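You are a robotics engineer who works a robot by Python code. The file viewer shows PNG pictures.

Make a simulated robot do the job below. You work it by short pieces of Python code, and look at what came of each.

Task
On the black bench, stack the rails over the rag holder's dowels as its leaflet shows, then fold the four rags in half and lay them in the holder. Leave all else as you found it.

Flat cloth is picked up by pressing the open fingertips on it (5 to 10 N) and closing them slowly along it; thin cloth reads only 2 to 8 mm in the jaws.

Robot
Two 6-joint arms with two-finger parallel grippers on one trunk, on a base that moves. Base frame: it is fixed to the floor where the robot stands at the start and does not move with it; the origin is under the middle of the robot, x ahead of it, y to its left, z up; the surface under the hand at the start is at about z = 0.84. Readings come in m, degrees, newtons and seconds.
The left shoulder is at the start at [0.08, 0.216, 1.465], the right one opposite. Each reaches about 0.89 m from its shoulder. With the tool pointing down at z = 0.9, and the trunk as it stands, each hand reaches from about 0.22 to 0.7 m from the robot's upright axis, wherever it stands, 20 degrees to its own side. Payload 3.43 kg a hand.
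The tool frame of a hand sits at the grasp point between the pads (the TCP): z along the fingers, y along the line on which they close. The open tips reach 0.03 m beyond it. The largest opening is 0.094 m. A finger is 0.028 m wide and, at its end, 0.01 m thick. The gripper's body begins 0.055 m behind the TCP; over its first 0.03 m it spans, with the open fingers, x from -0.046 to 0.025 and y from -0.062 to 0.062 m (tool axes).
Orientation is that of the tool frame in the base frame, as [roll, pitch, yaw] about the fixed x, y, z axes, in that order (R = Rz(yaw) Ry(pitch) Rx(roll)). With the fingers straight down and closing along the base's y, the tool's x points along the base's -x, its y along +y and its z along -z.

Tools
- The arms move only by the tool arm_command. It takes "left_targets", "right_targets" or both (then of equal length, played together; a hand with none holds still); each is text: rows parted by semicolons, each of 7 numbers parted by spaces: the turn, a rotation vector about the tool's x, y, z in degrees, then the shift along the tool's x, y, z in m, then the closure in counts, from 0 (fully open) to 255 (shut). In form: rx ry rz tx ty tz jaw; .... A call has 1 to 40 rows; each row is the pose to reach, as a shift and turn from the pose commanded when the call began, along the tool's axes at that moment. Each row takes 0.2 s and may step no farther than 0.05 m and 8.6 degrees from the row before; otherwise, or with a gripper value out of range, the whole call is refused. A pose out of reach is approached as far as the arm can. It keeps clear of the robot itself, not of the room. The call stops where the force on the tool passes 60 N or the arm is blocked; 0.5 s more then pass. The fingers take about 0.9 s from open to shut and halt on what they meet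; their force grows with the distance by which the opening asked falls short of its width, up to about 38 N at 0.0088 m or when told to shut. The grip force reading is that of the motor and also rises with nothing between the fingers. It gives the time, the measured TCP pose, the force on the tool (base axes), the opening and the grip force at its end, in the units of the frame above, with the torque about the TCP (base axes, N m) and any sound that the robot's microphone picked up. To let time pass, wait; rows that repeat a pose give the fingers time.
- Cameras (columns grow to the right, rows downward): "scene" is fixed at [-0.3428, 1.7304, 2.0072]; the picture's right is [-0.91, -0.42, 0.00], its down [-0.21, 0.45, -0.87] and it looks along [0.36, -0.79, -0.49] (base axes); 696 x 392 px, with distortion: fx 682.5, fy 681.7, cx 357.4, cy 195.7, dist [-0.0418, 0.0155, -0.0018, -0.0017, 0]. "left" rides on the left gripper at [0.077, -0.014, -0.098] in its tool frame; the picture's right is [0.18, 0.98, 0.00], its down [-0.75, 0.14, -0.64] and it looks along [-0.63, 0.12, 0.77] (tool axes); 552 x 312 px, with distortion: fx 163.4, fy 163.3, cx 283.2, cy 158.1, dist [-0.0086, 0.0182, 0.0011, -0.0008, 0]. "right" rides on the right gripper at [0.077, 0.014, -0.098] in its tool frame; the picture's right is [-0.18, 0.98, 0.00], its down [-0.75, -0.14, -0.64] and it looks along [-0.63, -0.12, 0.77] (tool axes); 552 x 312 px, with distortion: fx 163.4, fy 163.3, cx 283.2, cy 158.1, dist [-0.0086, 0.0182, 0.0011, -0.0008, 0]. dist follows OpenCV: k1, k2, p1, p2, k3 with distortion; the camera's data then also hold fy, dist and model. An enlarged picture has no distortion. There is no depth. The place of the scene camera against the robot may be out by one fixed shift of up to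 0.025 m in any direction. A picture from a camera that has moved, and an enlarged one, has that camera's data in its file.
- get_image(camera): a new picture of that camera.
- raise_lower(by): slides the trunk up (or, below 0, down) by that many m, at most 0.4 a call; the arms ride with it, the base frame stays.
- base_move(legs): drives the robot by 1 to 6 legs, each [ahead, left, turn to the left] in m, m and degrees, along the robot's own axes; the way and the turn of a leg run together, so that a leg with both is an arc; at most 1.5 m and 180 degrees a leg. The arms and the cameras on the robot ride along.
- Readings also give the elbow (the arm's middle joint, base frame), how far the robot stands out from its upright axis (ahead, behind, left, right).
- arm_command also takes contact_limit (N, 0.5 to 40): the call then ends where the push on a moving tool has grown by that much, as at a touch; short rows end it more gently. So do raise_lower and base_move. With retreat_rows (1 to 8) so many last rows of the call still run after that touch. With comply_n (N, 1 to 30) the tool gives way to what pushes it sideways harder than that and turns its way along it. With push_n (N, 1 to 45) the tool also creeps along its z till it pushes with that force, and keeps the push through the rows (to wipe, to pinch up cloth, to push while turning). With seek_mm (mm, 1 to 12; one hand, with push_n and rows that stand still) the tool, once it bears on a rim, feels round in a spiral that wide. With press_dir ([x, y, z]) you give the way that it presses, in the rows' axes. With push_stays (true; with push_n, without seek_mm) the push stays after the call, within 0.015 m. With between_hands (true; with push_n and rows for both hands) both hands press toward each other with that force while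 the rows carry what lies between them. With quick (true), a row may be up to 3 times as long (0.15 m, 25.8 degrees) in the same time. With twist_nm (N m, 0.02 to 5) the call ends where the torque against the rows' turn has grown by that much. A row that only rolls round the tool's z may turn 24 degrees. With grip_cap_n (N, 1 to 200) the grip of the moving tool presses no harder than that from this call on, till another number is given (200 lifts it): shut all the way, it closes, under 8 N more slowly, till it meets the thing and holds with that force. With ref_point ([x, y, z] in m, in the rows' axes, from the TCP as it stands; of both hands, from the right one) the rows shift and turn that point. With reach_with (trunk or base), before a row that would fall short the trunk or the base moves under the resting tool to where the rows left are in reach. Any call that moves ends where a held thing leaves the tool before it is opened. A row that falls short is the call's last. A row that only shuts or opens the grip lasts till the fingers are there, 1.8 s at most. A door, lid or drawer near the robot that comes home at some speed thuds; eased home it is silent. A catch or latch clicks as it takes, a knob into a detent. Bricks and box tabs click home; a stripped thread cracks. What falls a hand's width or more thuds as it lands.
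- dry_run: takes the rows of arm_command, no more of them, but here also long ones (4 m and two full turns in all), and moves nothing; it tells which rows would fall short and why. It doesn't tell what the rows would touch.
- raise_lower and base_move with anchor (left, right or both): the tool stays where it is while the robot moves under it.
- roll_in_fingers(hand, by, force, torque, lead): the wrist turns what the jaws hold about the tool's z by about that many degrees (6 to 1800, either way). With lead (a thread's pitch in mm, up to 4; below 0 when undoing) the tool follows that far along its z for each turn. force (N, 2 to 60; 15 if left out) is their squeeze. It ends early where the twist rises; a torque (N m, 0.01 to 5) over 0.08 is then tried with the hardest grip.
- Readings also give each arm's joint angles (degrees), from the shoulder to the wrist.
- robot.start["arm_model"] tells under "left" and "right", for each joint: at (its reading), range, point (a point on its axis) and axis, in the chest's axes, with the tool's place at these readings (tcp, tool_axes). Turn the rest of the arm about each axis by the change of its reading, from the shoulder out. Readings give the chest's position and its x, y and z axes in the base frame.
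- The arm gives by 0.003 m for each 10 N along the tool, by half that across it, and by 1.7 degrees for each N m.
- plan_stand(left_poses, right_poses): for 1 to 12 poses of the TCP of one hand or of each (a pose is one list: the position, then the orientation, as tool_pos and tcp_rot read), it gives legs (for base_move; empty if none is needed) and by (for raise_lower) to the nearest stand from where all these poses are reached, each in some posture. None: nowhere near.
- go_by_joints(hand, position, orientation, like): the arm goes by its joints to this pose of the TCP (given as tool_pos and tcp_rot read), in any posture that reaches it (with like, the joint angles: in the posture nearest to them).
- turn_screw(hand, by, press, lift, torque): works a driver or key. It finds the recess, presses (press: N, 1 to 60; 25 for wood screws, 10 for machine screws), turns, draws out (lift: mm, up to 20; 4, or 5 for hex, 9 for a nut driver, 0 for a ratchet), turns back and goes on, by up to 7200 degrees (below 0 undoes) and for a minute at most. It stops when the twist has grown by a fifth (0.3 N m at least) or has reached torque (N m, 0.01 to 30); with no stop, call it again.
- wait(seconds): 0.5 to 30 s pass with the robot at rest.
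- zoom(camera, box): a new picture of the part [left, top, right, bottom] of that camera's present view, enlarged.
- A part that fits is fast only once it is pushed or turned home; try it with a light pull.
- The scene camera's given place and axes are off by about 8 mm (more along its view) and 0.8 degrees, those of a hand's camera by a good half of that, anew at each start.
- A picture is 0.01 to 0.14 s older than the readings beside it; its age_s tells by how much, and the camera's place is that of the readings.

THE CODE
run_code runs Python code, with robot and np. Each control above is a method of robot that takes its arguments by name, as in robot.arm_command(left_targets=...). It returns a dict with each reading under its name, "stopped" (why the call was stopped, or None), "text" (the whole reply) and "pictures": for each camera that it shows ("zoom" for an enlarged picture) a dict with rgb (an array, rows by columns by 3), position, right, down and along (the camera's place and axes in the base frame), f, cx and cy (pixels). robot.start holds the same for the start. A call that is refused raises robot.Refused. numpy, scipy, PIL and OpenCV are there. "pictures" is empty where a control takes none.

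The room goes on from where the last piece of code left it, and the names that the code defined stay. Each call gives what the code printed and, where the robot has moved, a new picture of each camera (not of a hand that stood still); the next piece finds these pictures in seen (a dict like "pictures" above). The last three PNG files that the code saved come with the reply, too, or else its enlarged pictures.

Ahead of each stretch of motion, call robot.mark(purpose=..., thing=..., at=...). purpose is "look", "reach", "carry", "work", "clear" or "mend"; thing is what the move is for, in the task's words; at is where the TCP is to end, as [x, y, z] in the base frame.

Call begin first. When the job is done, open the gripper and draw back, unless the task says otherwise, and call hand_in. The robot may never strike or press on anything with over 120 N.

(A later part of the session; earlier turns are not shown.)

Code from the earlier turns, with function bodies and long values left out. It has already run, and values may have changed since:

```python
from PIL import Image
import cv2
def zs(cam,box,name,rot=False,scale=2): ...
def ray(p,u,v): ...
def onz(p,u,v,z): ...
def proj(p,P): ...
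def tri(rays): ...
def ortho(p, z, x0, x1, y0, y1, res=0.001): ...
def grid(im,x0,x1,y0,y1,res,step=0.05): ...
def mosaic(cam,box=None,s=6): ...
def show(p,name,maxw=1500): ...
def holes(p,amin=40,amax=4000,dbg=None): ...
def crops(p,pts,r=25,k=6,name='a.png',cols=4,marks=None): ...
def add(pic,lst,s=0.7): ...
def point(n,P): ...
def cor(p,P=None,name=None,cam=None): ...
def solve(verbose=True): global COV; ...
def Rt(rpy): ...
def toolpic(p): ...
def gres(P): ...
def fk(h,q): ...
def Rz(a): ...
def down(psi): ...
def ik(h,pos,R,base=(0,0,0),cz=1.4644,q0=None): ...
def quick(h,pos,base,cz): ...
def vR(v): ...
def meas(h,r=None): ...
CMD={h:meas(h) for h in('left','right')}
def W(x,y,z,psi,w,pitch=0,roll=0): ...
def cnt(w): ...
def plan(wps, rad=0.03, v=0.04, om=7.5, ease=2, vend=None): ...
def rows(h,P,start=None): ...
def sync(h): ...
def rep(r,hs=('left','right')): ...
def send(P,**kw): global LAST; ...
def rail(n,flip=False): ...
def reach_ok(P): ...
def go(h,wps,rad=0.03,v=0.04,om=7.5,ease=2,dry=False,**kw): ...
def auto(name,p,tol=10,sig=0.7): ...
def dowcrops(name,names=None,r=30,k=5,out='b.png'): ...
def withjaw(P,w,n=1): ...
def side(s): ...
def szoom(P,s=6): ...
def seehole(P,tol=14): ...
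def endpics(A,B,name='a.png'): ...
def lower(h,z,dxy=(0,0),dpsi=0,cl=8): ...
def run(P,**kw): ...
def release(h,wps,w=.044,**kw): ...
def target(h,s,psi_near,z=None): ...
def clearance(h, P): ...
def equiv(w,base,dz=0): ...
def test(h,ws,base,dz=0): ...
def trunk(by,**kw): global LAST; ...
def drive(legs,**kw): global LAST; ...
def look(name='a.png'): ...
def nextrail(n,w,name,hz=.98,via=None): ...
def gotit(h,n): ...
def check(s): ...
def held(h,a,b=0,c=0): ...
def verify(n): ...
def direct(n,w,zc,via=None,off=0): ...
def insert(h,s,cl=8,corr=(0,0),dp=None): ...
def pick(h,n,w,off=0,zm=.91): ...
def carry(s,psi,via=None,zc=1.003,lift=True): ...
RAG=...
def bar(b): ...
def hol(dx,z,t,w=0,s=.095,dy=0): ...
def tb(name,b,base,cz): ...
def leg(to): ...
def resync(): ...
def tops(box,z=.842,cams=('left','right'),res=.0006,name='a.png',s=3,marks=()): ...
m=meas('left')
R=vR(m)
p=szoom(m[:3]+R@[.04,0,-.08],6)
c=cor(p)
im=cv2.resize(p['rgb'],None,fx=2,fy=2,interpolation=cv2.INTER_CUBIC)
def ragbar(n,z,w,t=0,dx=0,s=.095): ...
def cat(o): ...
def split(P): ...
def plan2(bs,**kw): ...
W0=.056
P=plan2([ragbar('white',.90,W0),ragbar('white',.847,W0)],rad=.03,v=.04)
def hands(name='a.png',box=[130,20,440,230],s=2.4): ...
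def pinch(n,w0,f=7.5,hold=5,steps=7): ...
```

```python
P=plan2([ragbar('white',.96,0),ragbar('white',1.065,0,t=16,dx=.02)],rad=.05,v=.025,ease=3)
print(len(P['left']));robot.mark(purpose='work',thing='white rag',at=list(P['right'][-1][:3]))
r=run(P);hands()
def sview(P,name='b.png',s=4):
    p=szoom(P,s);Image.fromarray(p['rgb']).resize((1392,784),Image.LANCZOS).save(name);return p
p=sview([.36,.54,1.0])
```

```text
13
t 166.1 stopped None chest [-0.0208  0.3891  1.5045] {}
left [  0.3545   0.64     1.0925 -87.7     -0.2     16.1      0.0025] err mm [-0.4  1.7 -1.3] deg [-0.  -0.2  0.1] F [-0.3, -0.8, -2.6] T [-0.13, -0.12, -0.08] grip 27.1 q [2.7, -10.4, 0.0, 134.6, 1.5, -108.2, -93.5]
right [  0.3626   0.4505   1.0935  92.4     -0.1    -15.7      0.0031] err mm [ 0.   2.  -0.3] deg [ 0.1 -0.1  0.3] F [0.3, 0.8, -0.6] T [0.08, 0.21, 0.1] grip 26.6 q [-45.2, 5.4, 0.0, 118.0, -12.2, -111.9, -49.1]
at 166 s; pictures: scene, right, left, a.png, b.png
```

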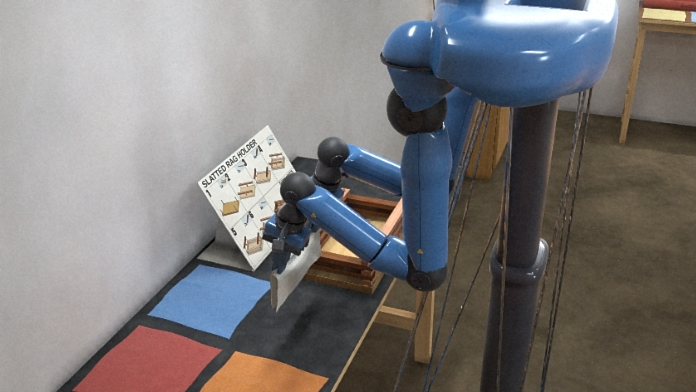

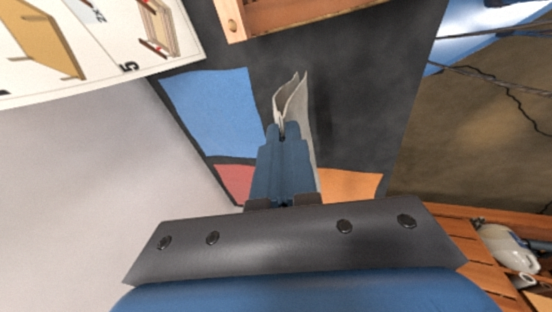

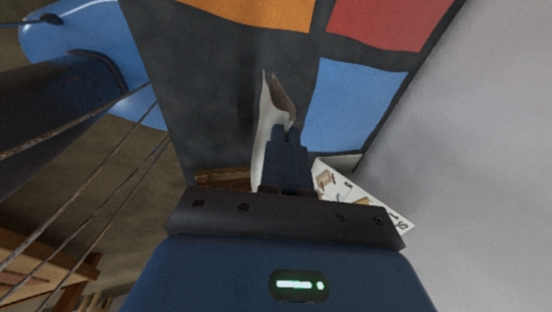

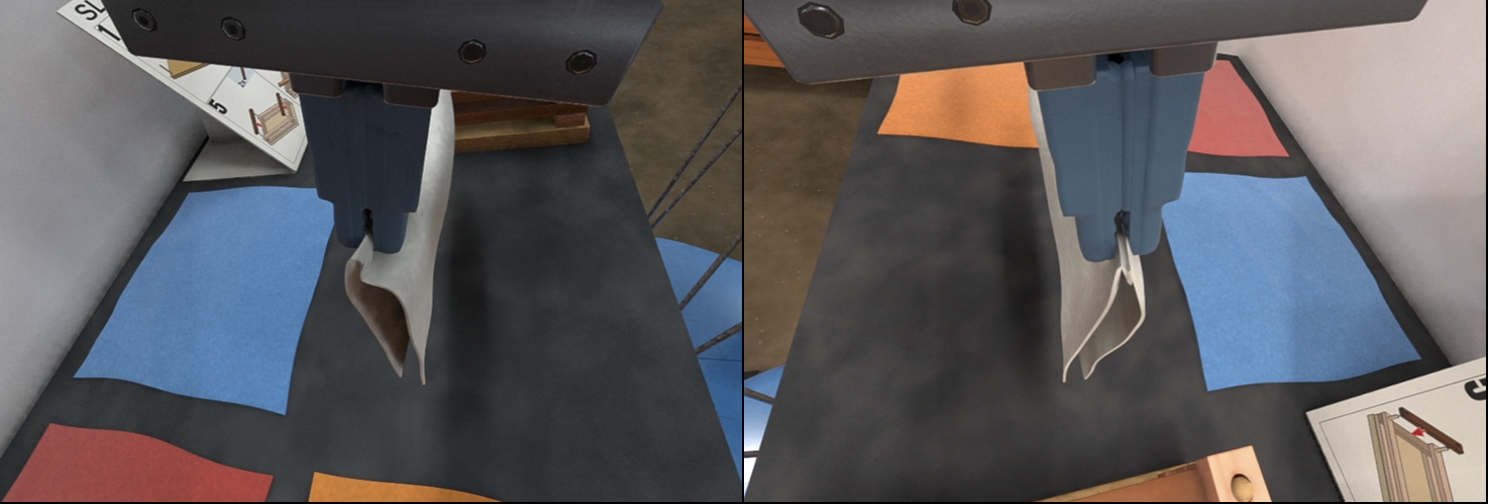

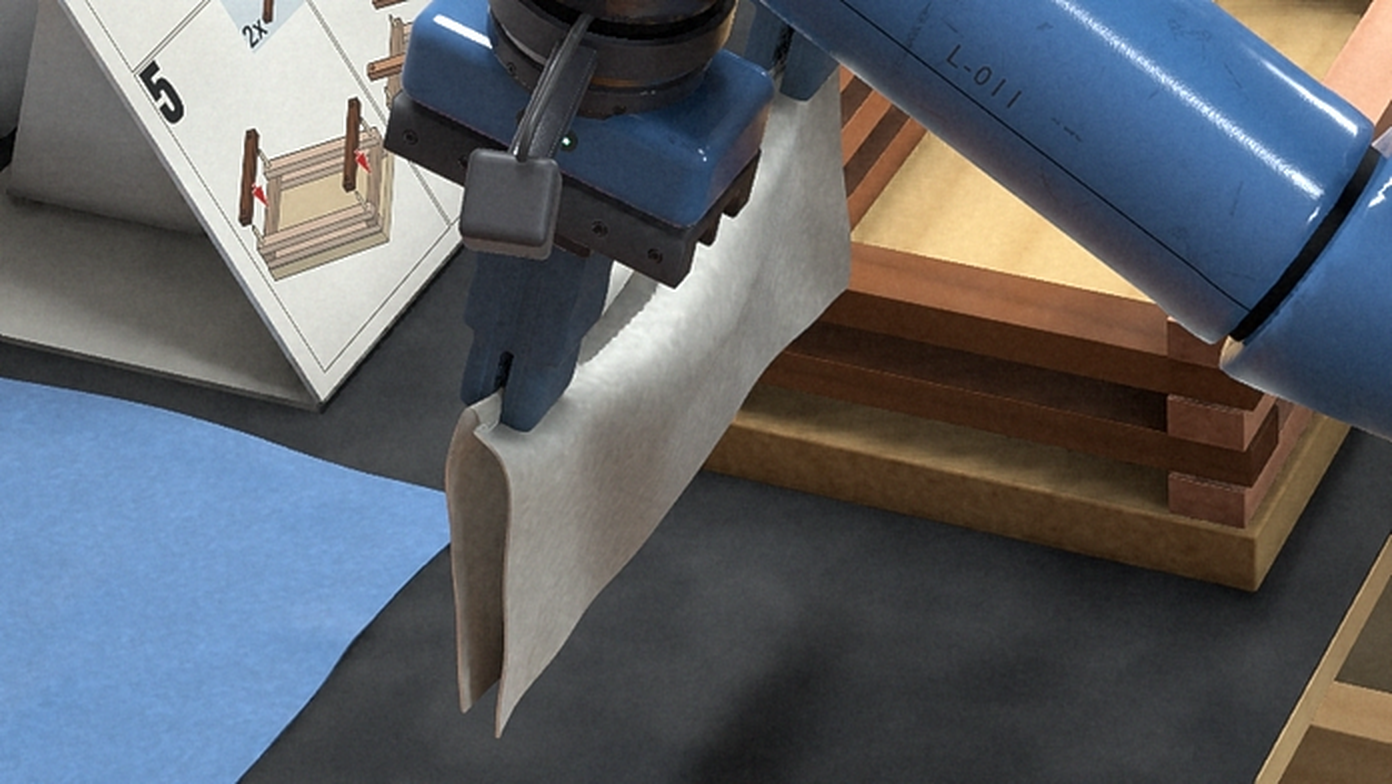

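```python
c=cor(p)
for uv in((464,711),(499,736)):
    o,d=ray(c,uv[0]/2,uv[1]/2*p['rgb'].shape[0]/392);print(o+d*(.668-o[1])/d[1])
P=plan2([hol(.025,1.062,16,dy=.0),hol(.062,.995,16)],rad=.03,v=.03,ease=3)
print(len(P['left']));robot.mark(purpose='carry',thing='white rag',at=list(bar(hol(-.035,.888,12))['right'][:3]))
r=run(P);hands()
p=sview([.37,.2,.93])
```

```text
[0.3718 0.668  0.9639]
[0.3601 0.668  0.9582]
17
t 170.9 stopped None chest [-0.0207  0.389   1.5045] {}
left [  0.4171   0.3022   1.0237 -86.6     -0.3     16.3      0.0025] err mm [-0.1  1.1 -0.1] deg [-0.29 -0.3   0.3 ] F [0.2, -1.0, -0.5] T [-0.11, 0.03, 0.14] grip 26.4 q [-48.3, 14.6, 0.0, 92.4, -11.9, -95.6, -44.4]
right [  0.4299   0.1126   1.0242  93.6      0.     -15.8      0.0031] err mm [0.4 1.1 0.4] deg [-0.09  0.    0.2 ] F [-0.9, 2.3, 0.9] T [-0.18, 0.11, 0.03] grip 26.0 q [16.9, -5.9, 0.0, 117.3, 4.6, -96.2, -105.6]
at 172 s; pictures: scene, right, left, a.png, b.png
```

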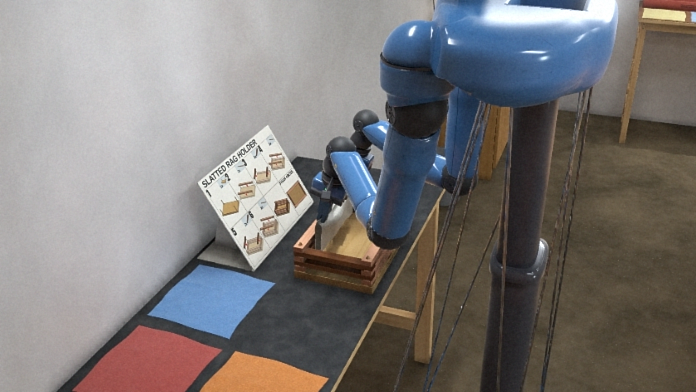

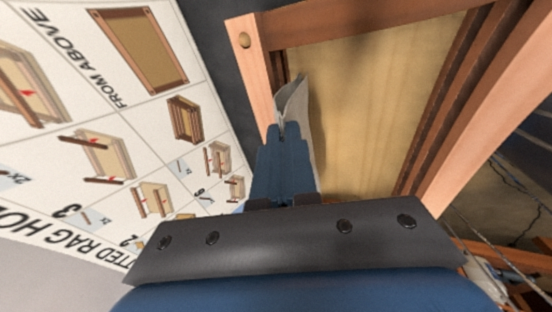

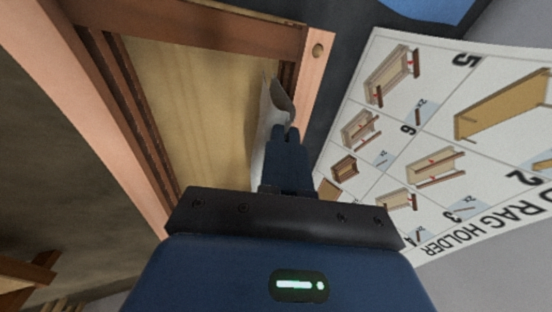

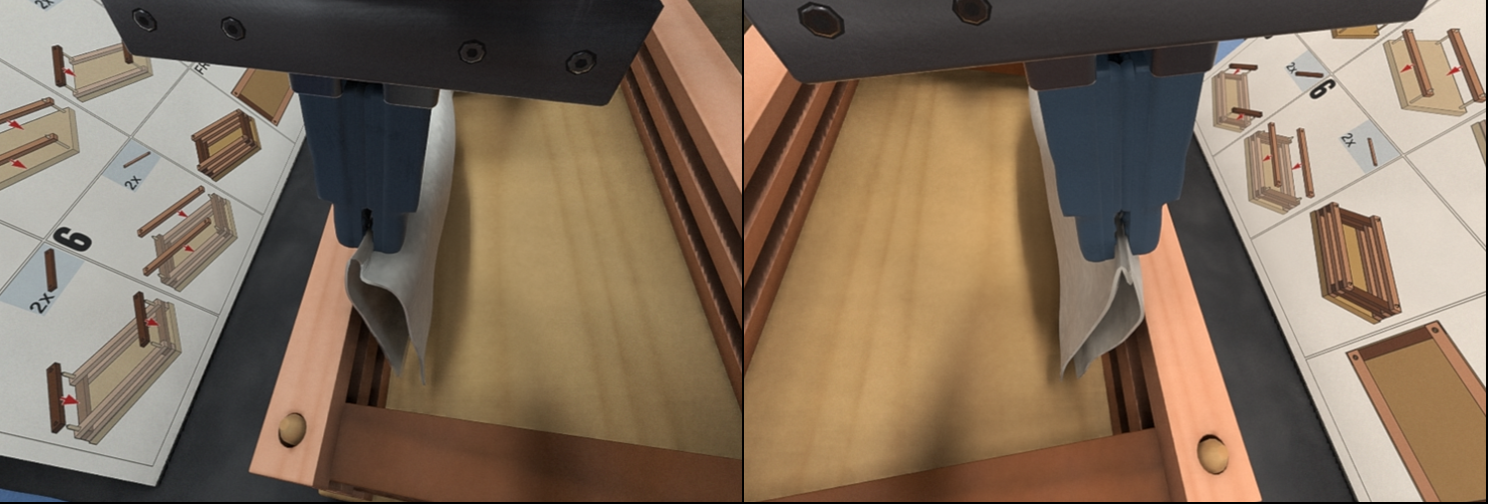

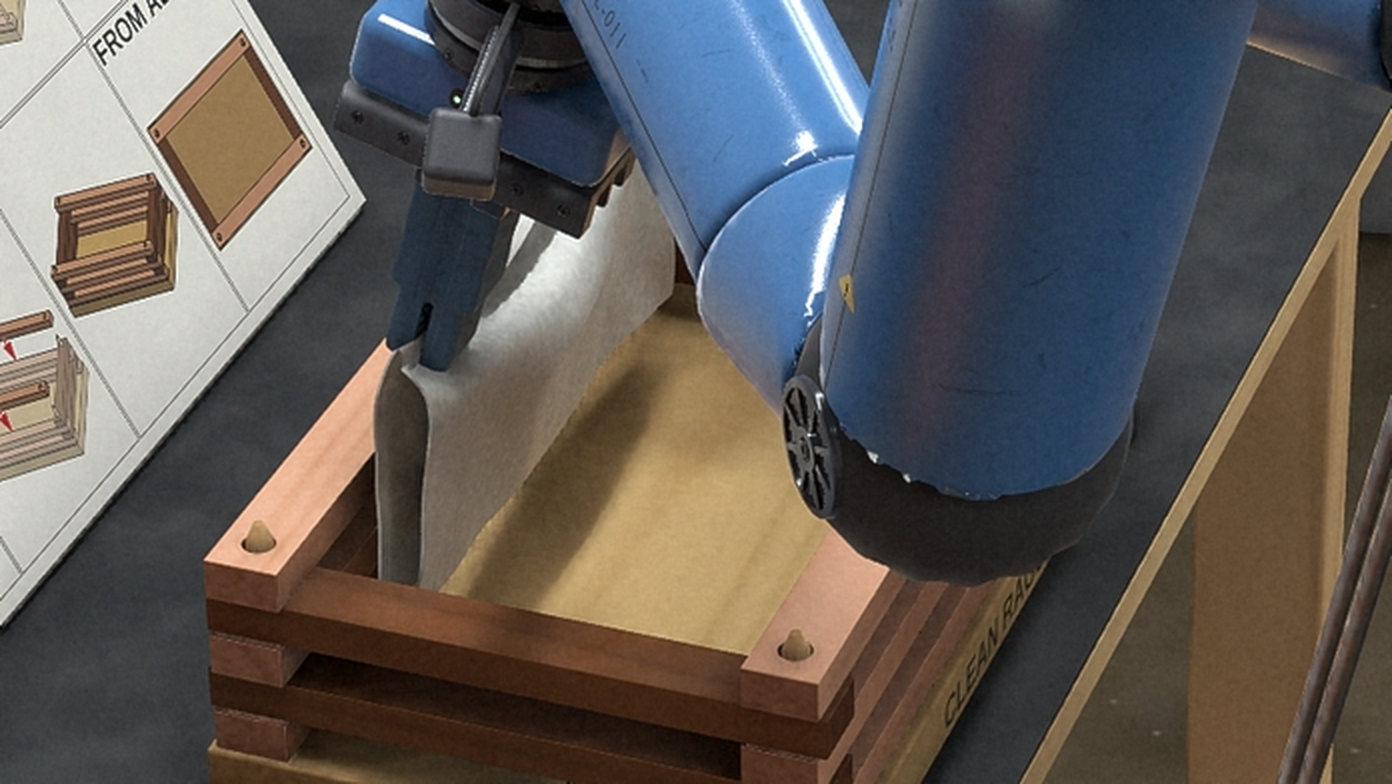

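```python
def laypath(z0): return [hol(.064,z0+.107,16),hol(.037,z0+.093,16),hol(.008,z0+.073,16),hol(-.018,z0+.048,14),hol(-.035,z0+.023,12)]
P=plan2(laypath(.865),rad=.012,v=.016,ease=2)
print(len(P['left']));r=run(P);hands()
p=sview([.37,.2,.93])
```

```text
12
DRY: left hand would fall short: row 12 (row 12: the arm would meet the robot's body; short by 0.006 m and 0.0 degrees; no clear posture reaches the last pose from here; it does with the base -0.071 m ahead and 0.071 to the left; it does with the tool turned by [-1.0, 15.0, 0.0] degrees about the base axes; with reach_with the robot looks for a place from which the rows are in reach)
Traceback (most recent call last):
  File "code67", line 4, in <module>
    print(len(P['left']));r=run(P);hands()
                            ~~~^^^
  File "code21", line 3, in run
    if not reach_ok(P): raise RuntimeError('out of reach')
                        ^^^^^^^^^^^^^^^^^^^^^^^^^^^^^^^^^^
RuntimeError: out of reach
at 172 s; pictures: scene
```

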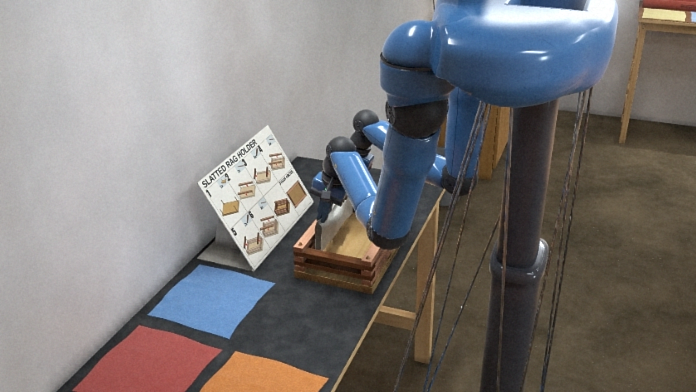

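```python
def laypath(z0,t=8,xe=-.035): return [hol(.064,z0+.107,16),hol(.037,z0+.093,16),hol(.008,z0+.073,(16+t)/2+2),hol(-.018,z0+.048,(16+3*t)/4),hol(xe,z0+.023,t)]
for t_ in(10,8,6,4):
    P=plan2(laypath(.865,t_)+[hol(-.04,.90,t_,.026),hol(-.04,.97,t_,.03)],rad=.012,v=.016,ease=2);print(t_,reach_ok(P))
```

```text
10 True
8 True
6 True
4 True
at 172 s; pictures: scene
```

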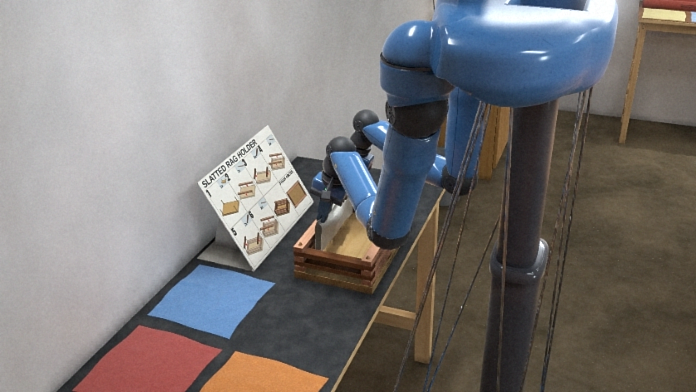

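```python
P=plan2(laypath(.865,8),rad=.012,v=.016,ease=2)
r=run(P);hands(box=[60,0,500,230],s=1.8)
p=sview([.37,.2,.93])
```

```text
t 174.5 stopped None chest [-0.0206  0.3891  1.5045] {}
left [  0.3249   0.2957   0.9168 -86.2     -0.3      8.6      0.0025] err mm [ 0.4  0.6 -0.9] deg [ 0.11 -0.3   0.6 ] F [-1.0, -1.1, -1.0] T [0.04, -0.14, 0.19] grip 26.5 q [-55.4, 7.4, 0.0, 83.8, -7.0, -86.1, -34.3]
right [ 0.3361  0.1062  0.9181 93.6    -0.1    -8.      0.0031] err mm [-0.7  0.7  0.4] deg [-0.09 -0.1   0.  ] F [0.8, 0.2, 1.5] T [0.26, 0.1, 0.13] grip 26.2 q [21.6, -17.3, 0.0, 109.3, 3.0, -84.5, -111.5]
at 174 s; pictures: scene, right, left, a.png, b.png
```

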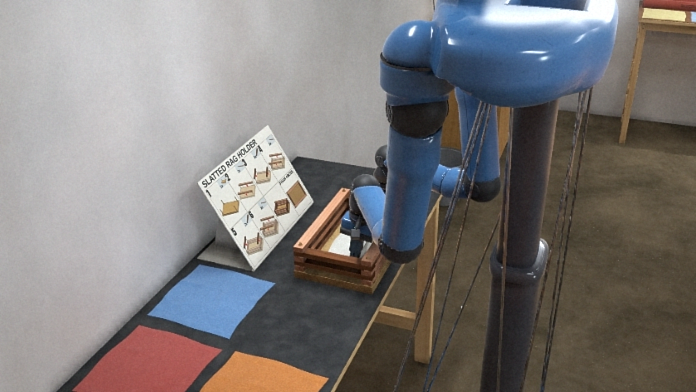

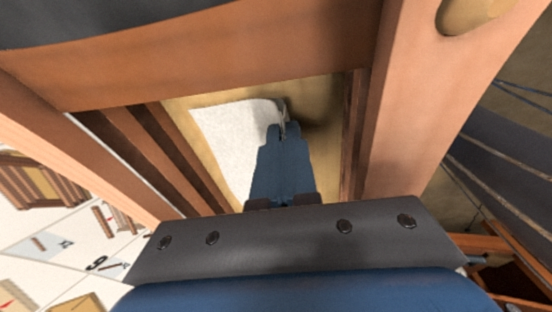

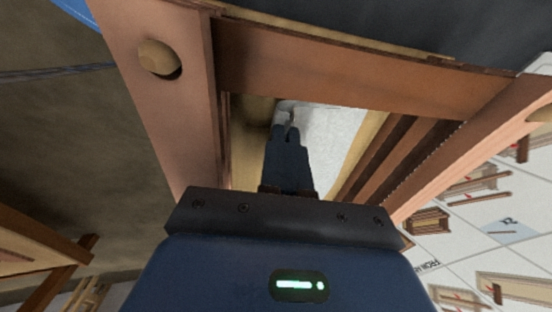

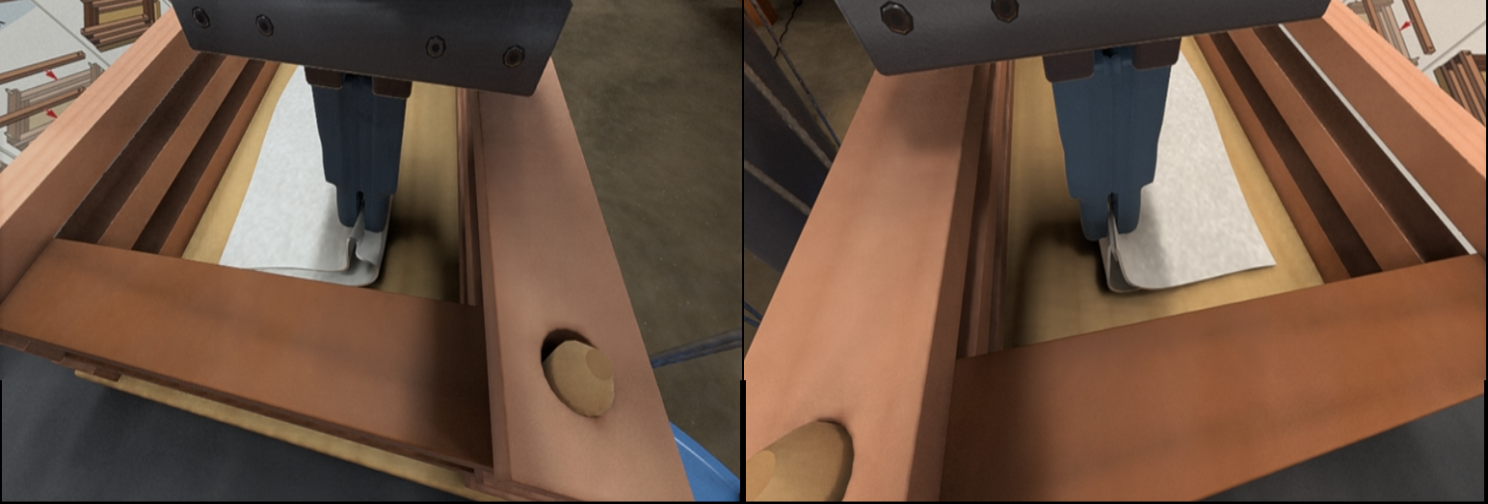

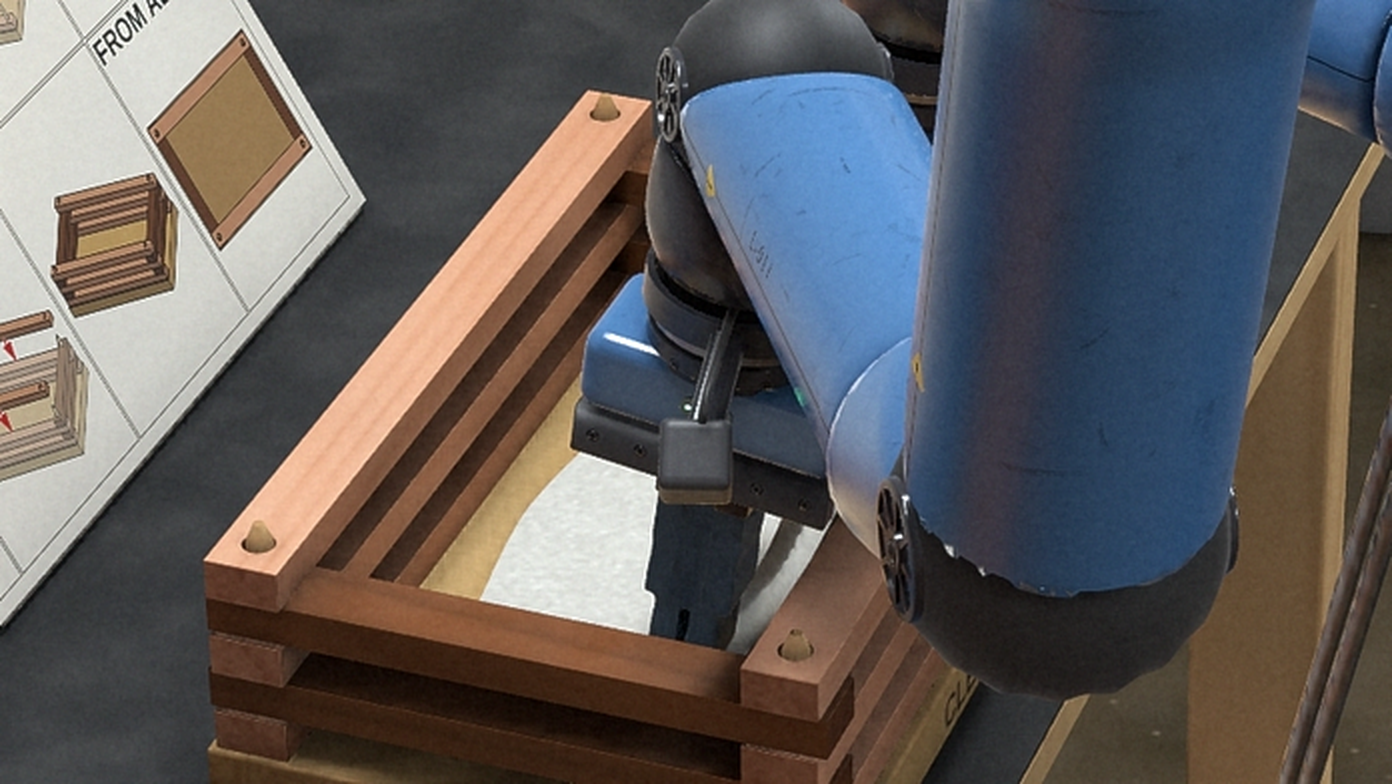

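```python
def letgo(z0,pre=True,xe=-.046,zup=.975):
    Ps=[]
    if pre: Ps.append(plan([cat(CMD),cat(bar(hol(xe,z0+.014,4)))],v=.012,ease=1))
    o=cat(bar(hol(xe,z0+.014,4,.018)));Ps.append(o[None])
    Ps.append(plan([o,cat(bar(hol(xe-.007,z0+.04,2,.018))),cat(bar(hol(xe,zup,4,.03)))],rad=.01,v=.018,ease=2))
    return split(np.vstack(Ps))
P=letgo(.865);print(len(P['left']))
robot.mark(purpose='clear',thing='white rag',at=list(P['right'][-1][:3]))
r=run(P);hands(box=[60,0,500,230],s=1.8)
HB=(.24,.50,.02,.39)
tops(HB,z=.868,res=.0005,name='b.png')
```

```text
12
t 177.9 stopped None chest [-0.0207  0.3891  1.5045] {}
left [  0.3155   0.2961   1.0045 -86.2     -0.2      4.2      0.0305] err mm [-0.1  1.6 -0.4] deg [ 0.11 -0.2   0.2 ] F [0.4, 0.5, -2.0] T [-0.02, 0.03, -0.16] grip 0.0 q [-54.6, 8.5, 0.0, 98.5, -3.4, -104.4, -36.3]
right [ 0.3271  0.1059  1.0052 93.7    -0.2    -3.9     0.0302] err mm [-0.8  1.   0.3] deg [ 0.01 -0.2   0.1 ] F [-0.6, 0.8, -0.3] T [-0.07, -0.07, 0.07] grip 0.0 q [21.1, -15.6, 0.0, 123.9, 1.6, -104.7, -110.5]
at 178 s; pictures: scene, right, left, a.png, b.png
```

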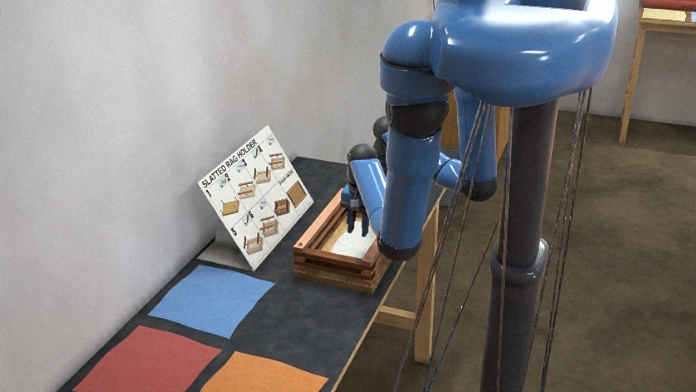

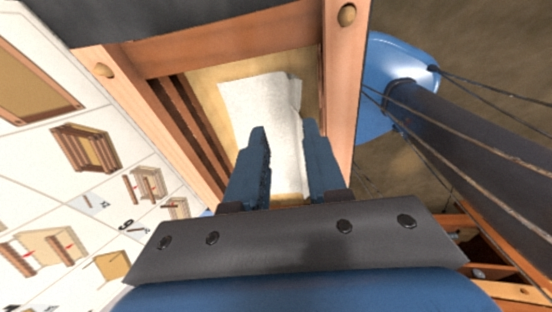

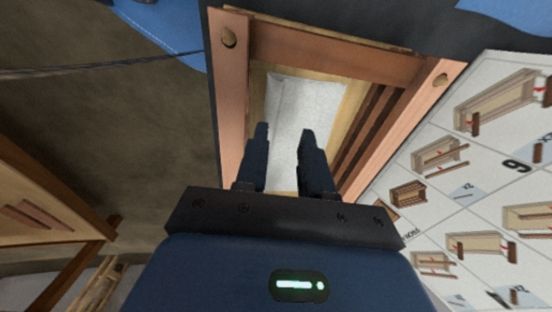

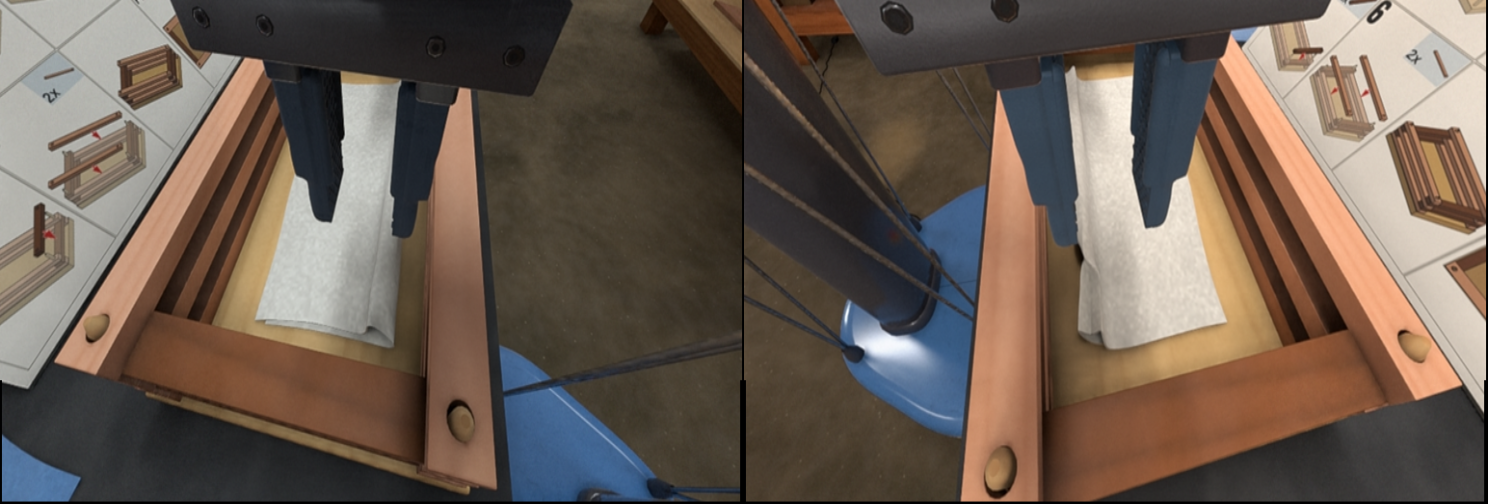

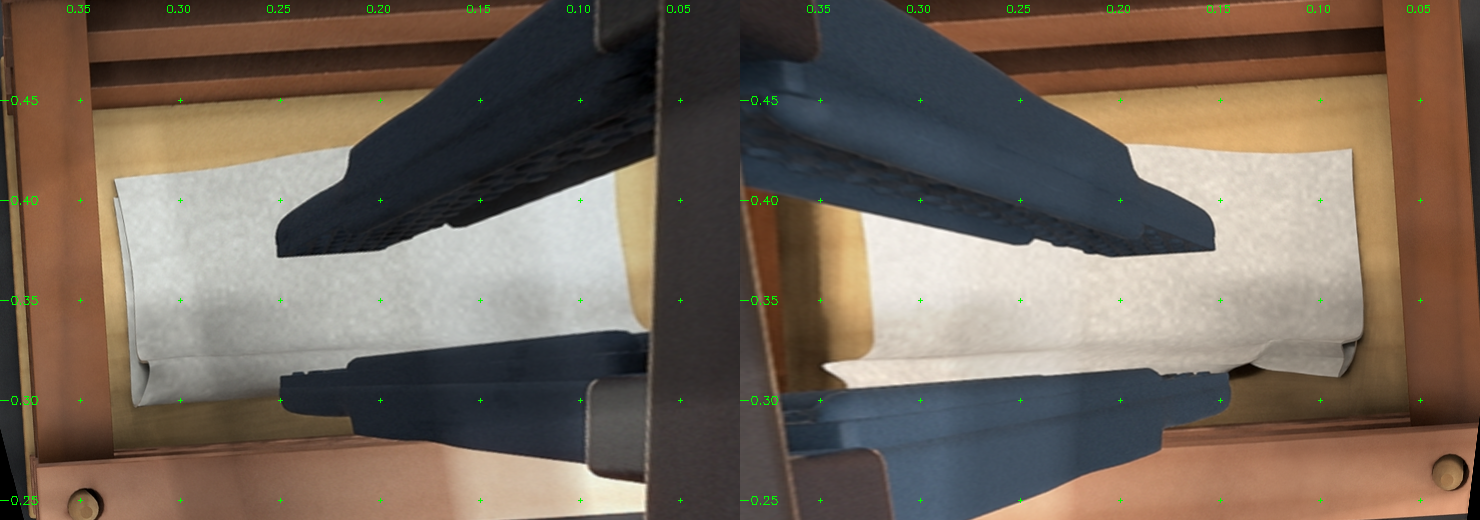

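```python
pl=mosaic('left',[240,55,360,210],6);pr=mosaic('right',[200,55,320,210],6)
Image.fromarray(np.hstack([cv2.resize(q['rgb'][::-1,::-1],(720,930)) for q in(pl,pr)])).save('a.png')
p=sview([.35,.2,.89],s=6)
```

```text
at 178 s; pictures: a.png, b.png
```

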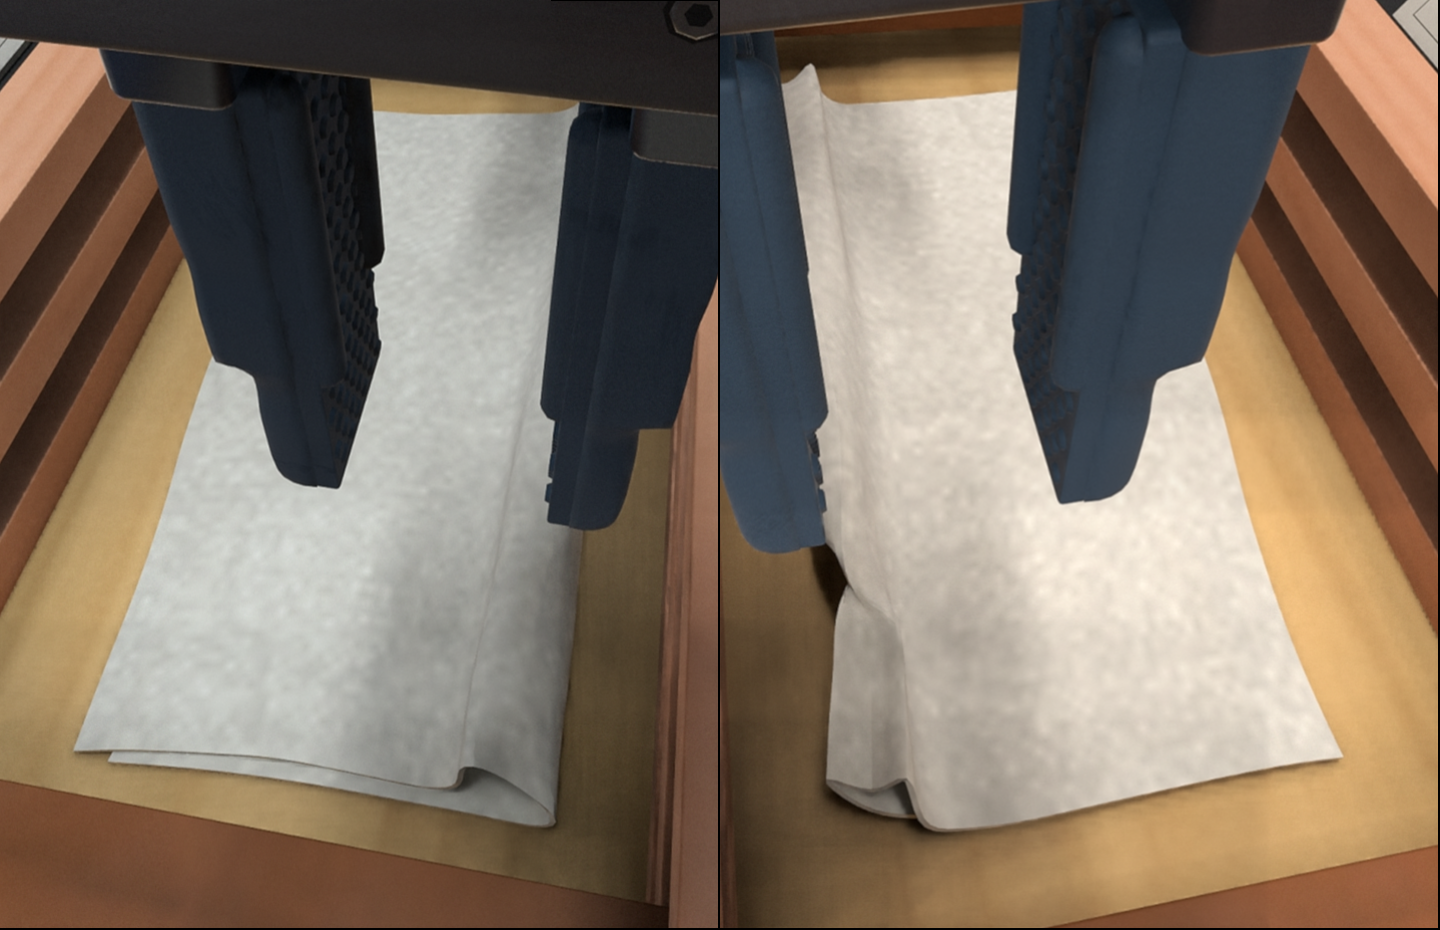

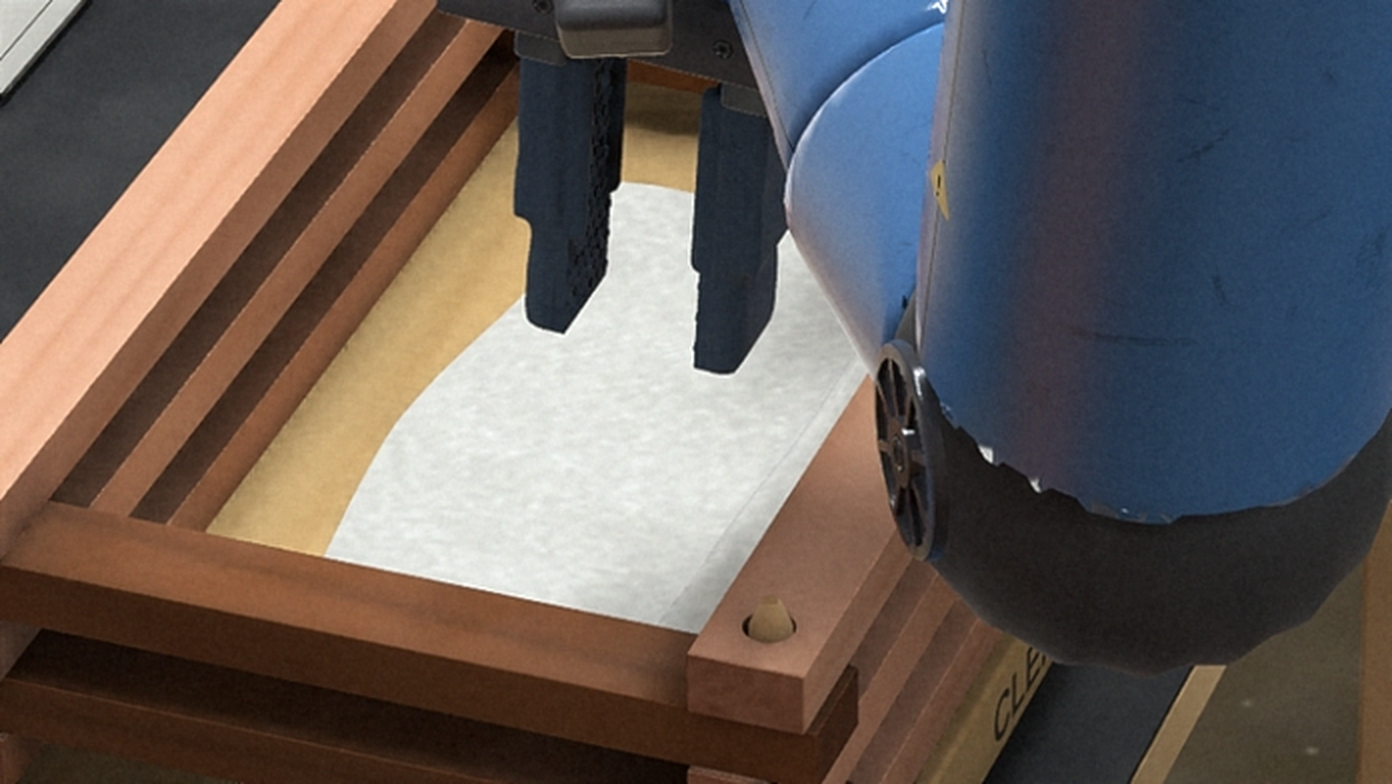

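```python
def unc(q,x,y,w=720,h=930):
    H,Wd=q['rgb'].shape[:2];return (Wd-1-((x+.5)*Wd/w-.5),H-1-((y+.5)*H/h-.5))
for a,b in(((465,768),(90,65)),((462,783),(100,93)),((448,788),(118,103)),((552,822),(65,85))):
    print(tri([ray(cor(pl),*unc(pl,*a)),ray(cor(pr),*unc(pr,*b))]))
for nm,a in(('crease top',(185,780)),('fold tip',(108,782)),('foot',(215,830))):
    o,d=ray(cor(pr),*unc(pr,*a));print(nm,o+d*(.081-o[1])/d[1])
```

```text
(array([0.3163, 0.3211, 0.8866]), [np.float64(0.00018703163258072794), np.float64(0.0001870316325808198)])
(array([0.3187, 0.3211, 0.8744]), [np.float64(0.0009867357356128815), np.float64(0.0009867357356128216)])
(array([0.3237, 0.3215, 0.8692]), [np.float64(0.002425241015402646), np.float64(0.0024252410154026512)])
(array([0.3022, 0.3247, 0.8753]), [np.float64(0.00519878549850747), np.float64(0.00519878549850741)])
crease top [0.3262 0.081  0.8993]
fold tip [0.3122 0.081  0.9033]
foot [0.3343 0.081  0.8589]
at 178 s; pictures: none, as the robot has not moved
```

```python
P=plan2([hol(-.030,.905,0,0),hol(-.040,.888,0,0),hol(-.056,.8695,0,0)],rad=.01,v=.018,ease=2)
robot.mark(purpose='work',thing='white rag',at=list(P['right'][-1][:3]))
r=run(P);hands('b.png',box=[60,0,500,230],s=1.8)
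P=plan2([hol(-.05,.975,4,.02)],v=.025,ease=2)
robot.mark(purpose='clear',thing='white rag',at=list(P['right'][-1][:3]))
r=run(P)
def close_look(name='a.png'):
    global pl,pr
    pl=mosaic('left',[240,55,360,210],6);pr=mosaic('right',[200,55,320,210],6)
    Image.fromarray(np.hstack([cv2.resize(q['rgb'][::-1,::-1],(720,930)) for q in(pl,pr)])).save(name)
close_look()
```

```text
t 180.2 stopped None chest [-0.0207  0.3891  1.5045] {}
left [  0.3085   0.295    0.8992 -86.2     -0.1      0.4      0.    ] err mm [ 0.8  1.  -0.3] deg [ 0.11 -0.1   0.4 ] F [-0.1, -1.9, -0.1] T [0.39, -0.08, 0.11] grip 29.3 q [-53.9, 9.0, 0.0, 79.0, -0.2, -87.7, -36.0]
right [ 0.3195  0.1051  0.8996 93.7     0.     -0.1     0.    ] err mm [-0.5  0.7  0.1] deg [ 0.01  0.   -0.1 ] F [1.6, 0.9, 2.4] T [0.01, 0.29, 0.24] grip 29.6 q [20.6, -15.4, 0.0, 104.8, 0.1, -89.2, -110.5]
t 182.0 stopped None chest [-0.0206  0.3889  1.5044] {}
left [  0.3117   0.2951   1.0041 -86.1     -0.2      4.3      0.019 ] err mm [ 0.1  0.8 -0.8] deg [ 0.21 -0.2   0.3 ] F [-1.0, -1.8, -1.5] T [0.26, -0.16, -0.07] grip 0.1 q [-55.2, 8.2, 0.0, 98.8, -3.6, -104.4, -35.7]
right [ 0.324   0.1055  1.0048 93.7     0.2    -3.8     0.0202] err mm [ 0.1  0.8 -0.1] deg [0.01 0.2  0.2 ] F [1.0, 0.6, -0.9] T [0.1, 0.24, -0.03] grip 0.0 q [21.0, -16.1, 0.0, 124.2, 1.2, -104.5, -110.6]
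at 182 s; pictures: scene, right, left, b.png, a.png
```

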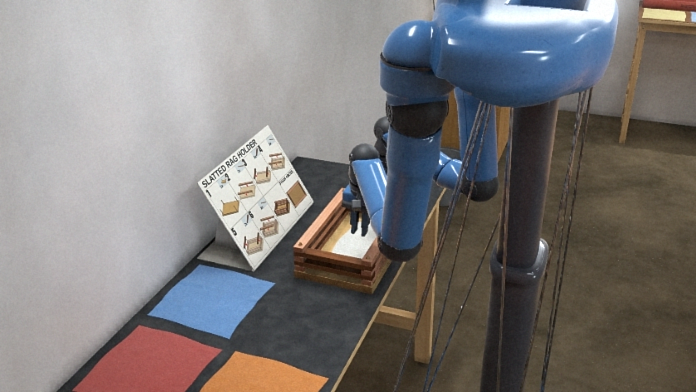

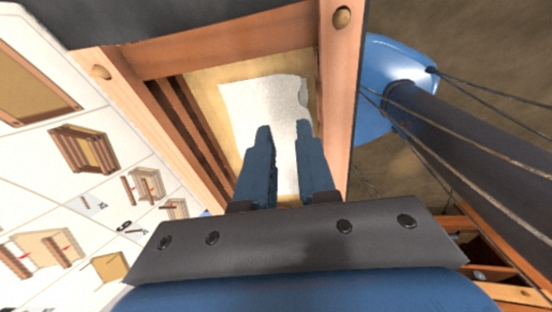

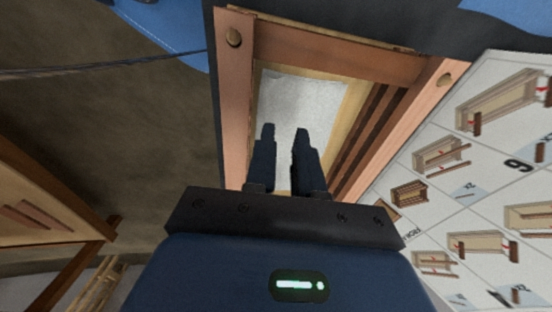

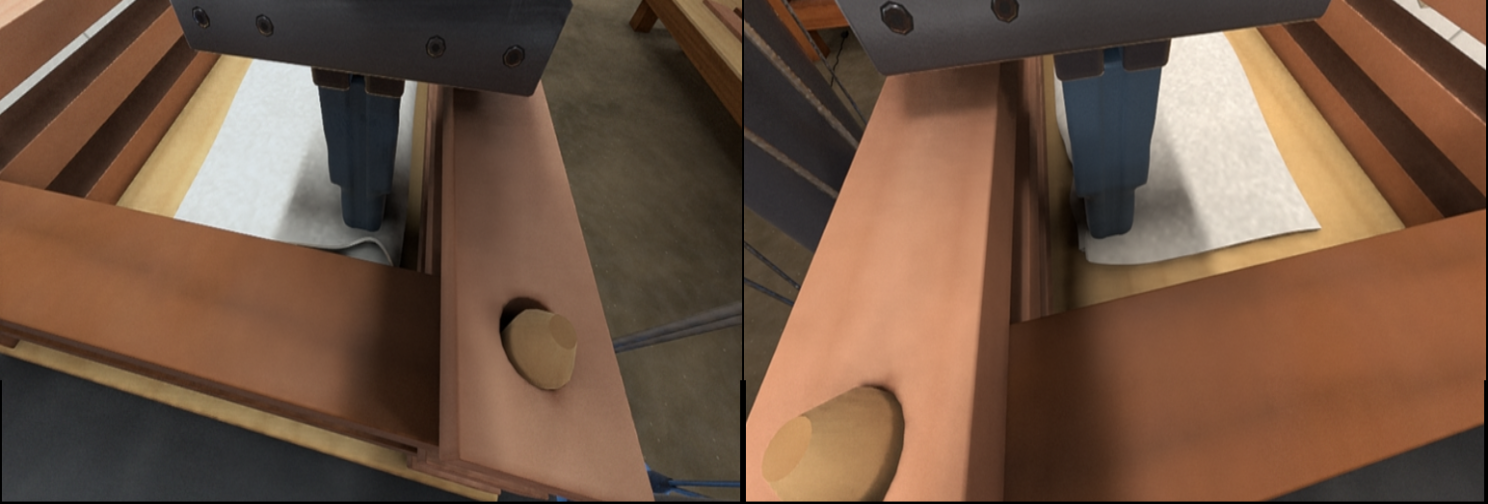

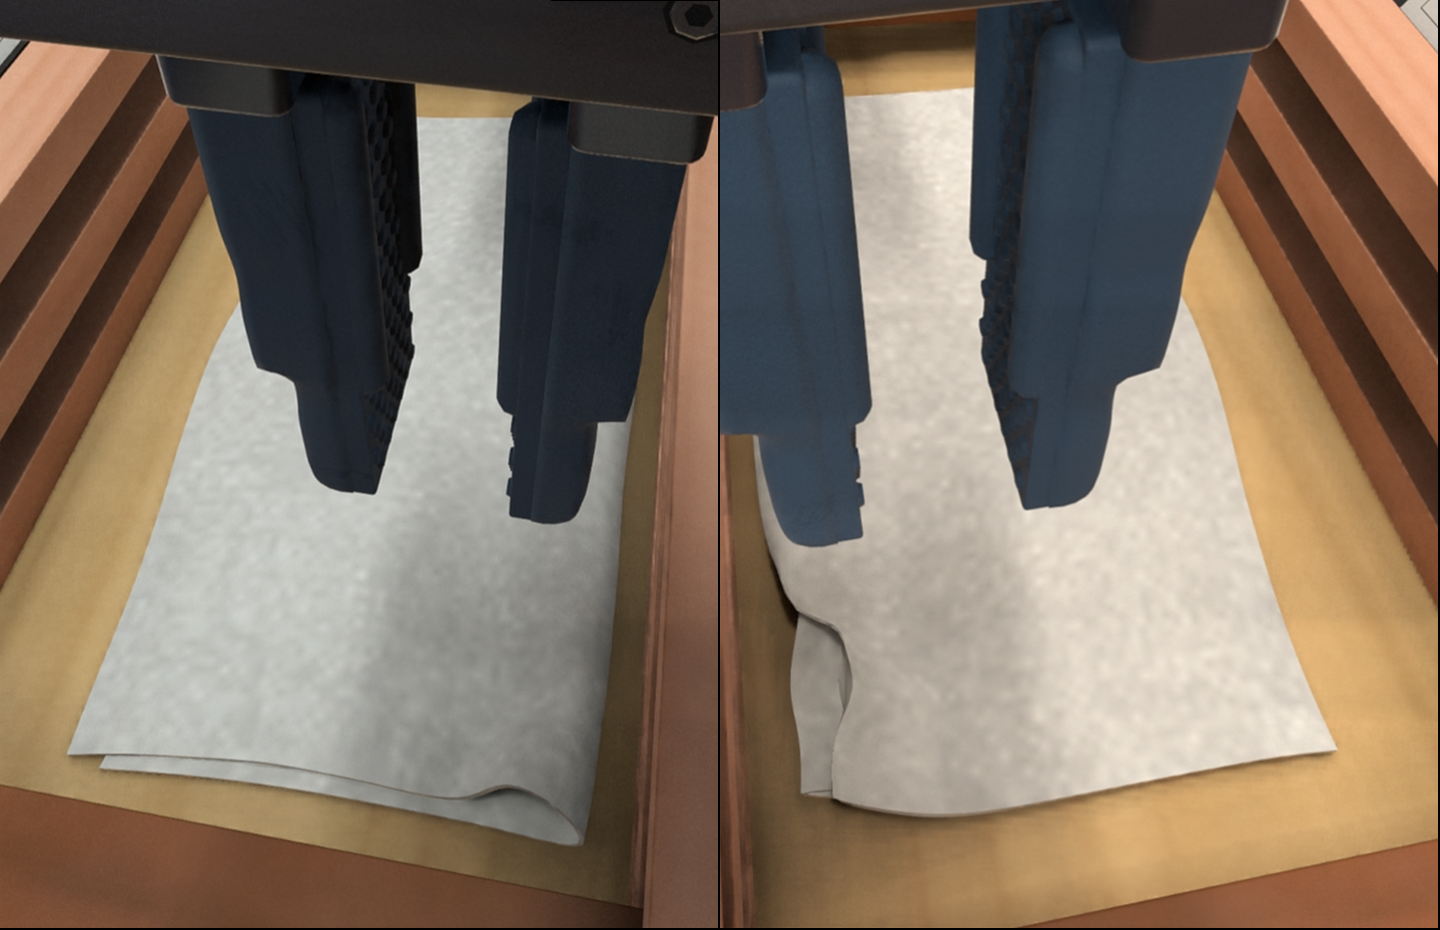

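```python
W0=.045;SB=.092
P=plan2([ragbar('blue',1.025,W0,s=SB)],v=.04,ease=3)
tb('blue',ragbar('blue',1.025,W0,s=SB),(-.0207,.389,3.8),1.5045)
robot.mark(purpose='reach',thing='blue rag',at=list(bar(ragbar('blue',.842,W0,s=SB))['right'][:3]))
r=run(P)
r=trunk(-.165)
hands()
p=sview([.63,.44,.93],s=5)
```

```text
blue | l [1, 41, 0, 57, 0, -97, -92] e0.00 elb z1.26 | r [-24, 56, 0, 27, 0, -83, -65] e0.00 elb z1.33
t 185.9 stopped None chest [-0.0208  0.3889  1.5045] {}
left [  0.6275   0.6543   1.0561 -87.5     -0.3      0.5      0.0451] err mm [-0.6  0.9  1.1] deg [ 0.2 -0.3  0.5] F [-1.0, -1.1, -0.5] T [0.02, -0.19, -0.02] grip 0.1 q [0.7, 40.4, 0.0, 57.8, 0.3, -97.7, -91.9]
right [ 0.6355  0.4704  1.0549 92.5     0.1     0.      0.0454] err mm [ 0.1  0.8 -0.1] deg [0.2 0.1 0. ] F [-0.4, -0.3, 0.4] T [0.04, -0.1, 0.15] grip 0.1 q [-23.6, 56.5, 0.0, 26.5, -0.1, -83.0, -65.1]
t 188.5 stopped None chest [-0.021   0.3891  1.3404] {}
left [  0.6272   0.6545   0.8916 -87.5     -0.3      0.5      0.0451] err mm [-0.9  1.1  1.6] deg [ 0.2 -0.3  0.5] F [-0.6, 0.9, 1.1] T [-0.04, -0.08, 0.08] grip 0.0 q [0.7, 40.3, 0.0, 57.8, 0.3, -97.6, -91.9]
right [ 0.635   0.4705  0.8905 92.5     0.1     0.      0.0454] err mm [-0.4  0.9  0.5] deg [0.2 0.1 0. ] F [0.5, -0.2, 1.1] T [0.13, 0.15, 0.06] grip 0.0 q [-23.6, 56.4, 0.0, 26.6, -0.1, -83.1, -65.0]
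at 188 s; pictures: scene, right, left, a.png, b.png
```

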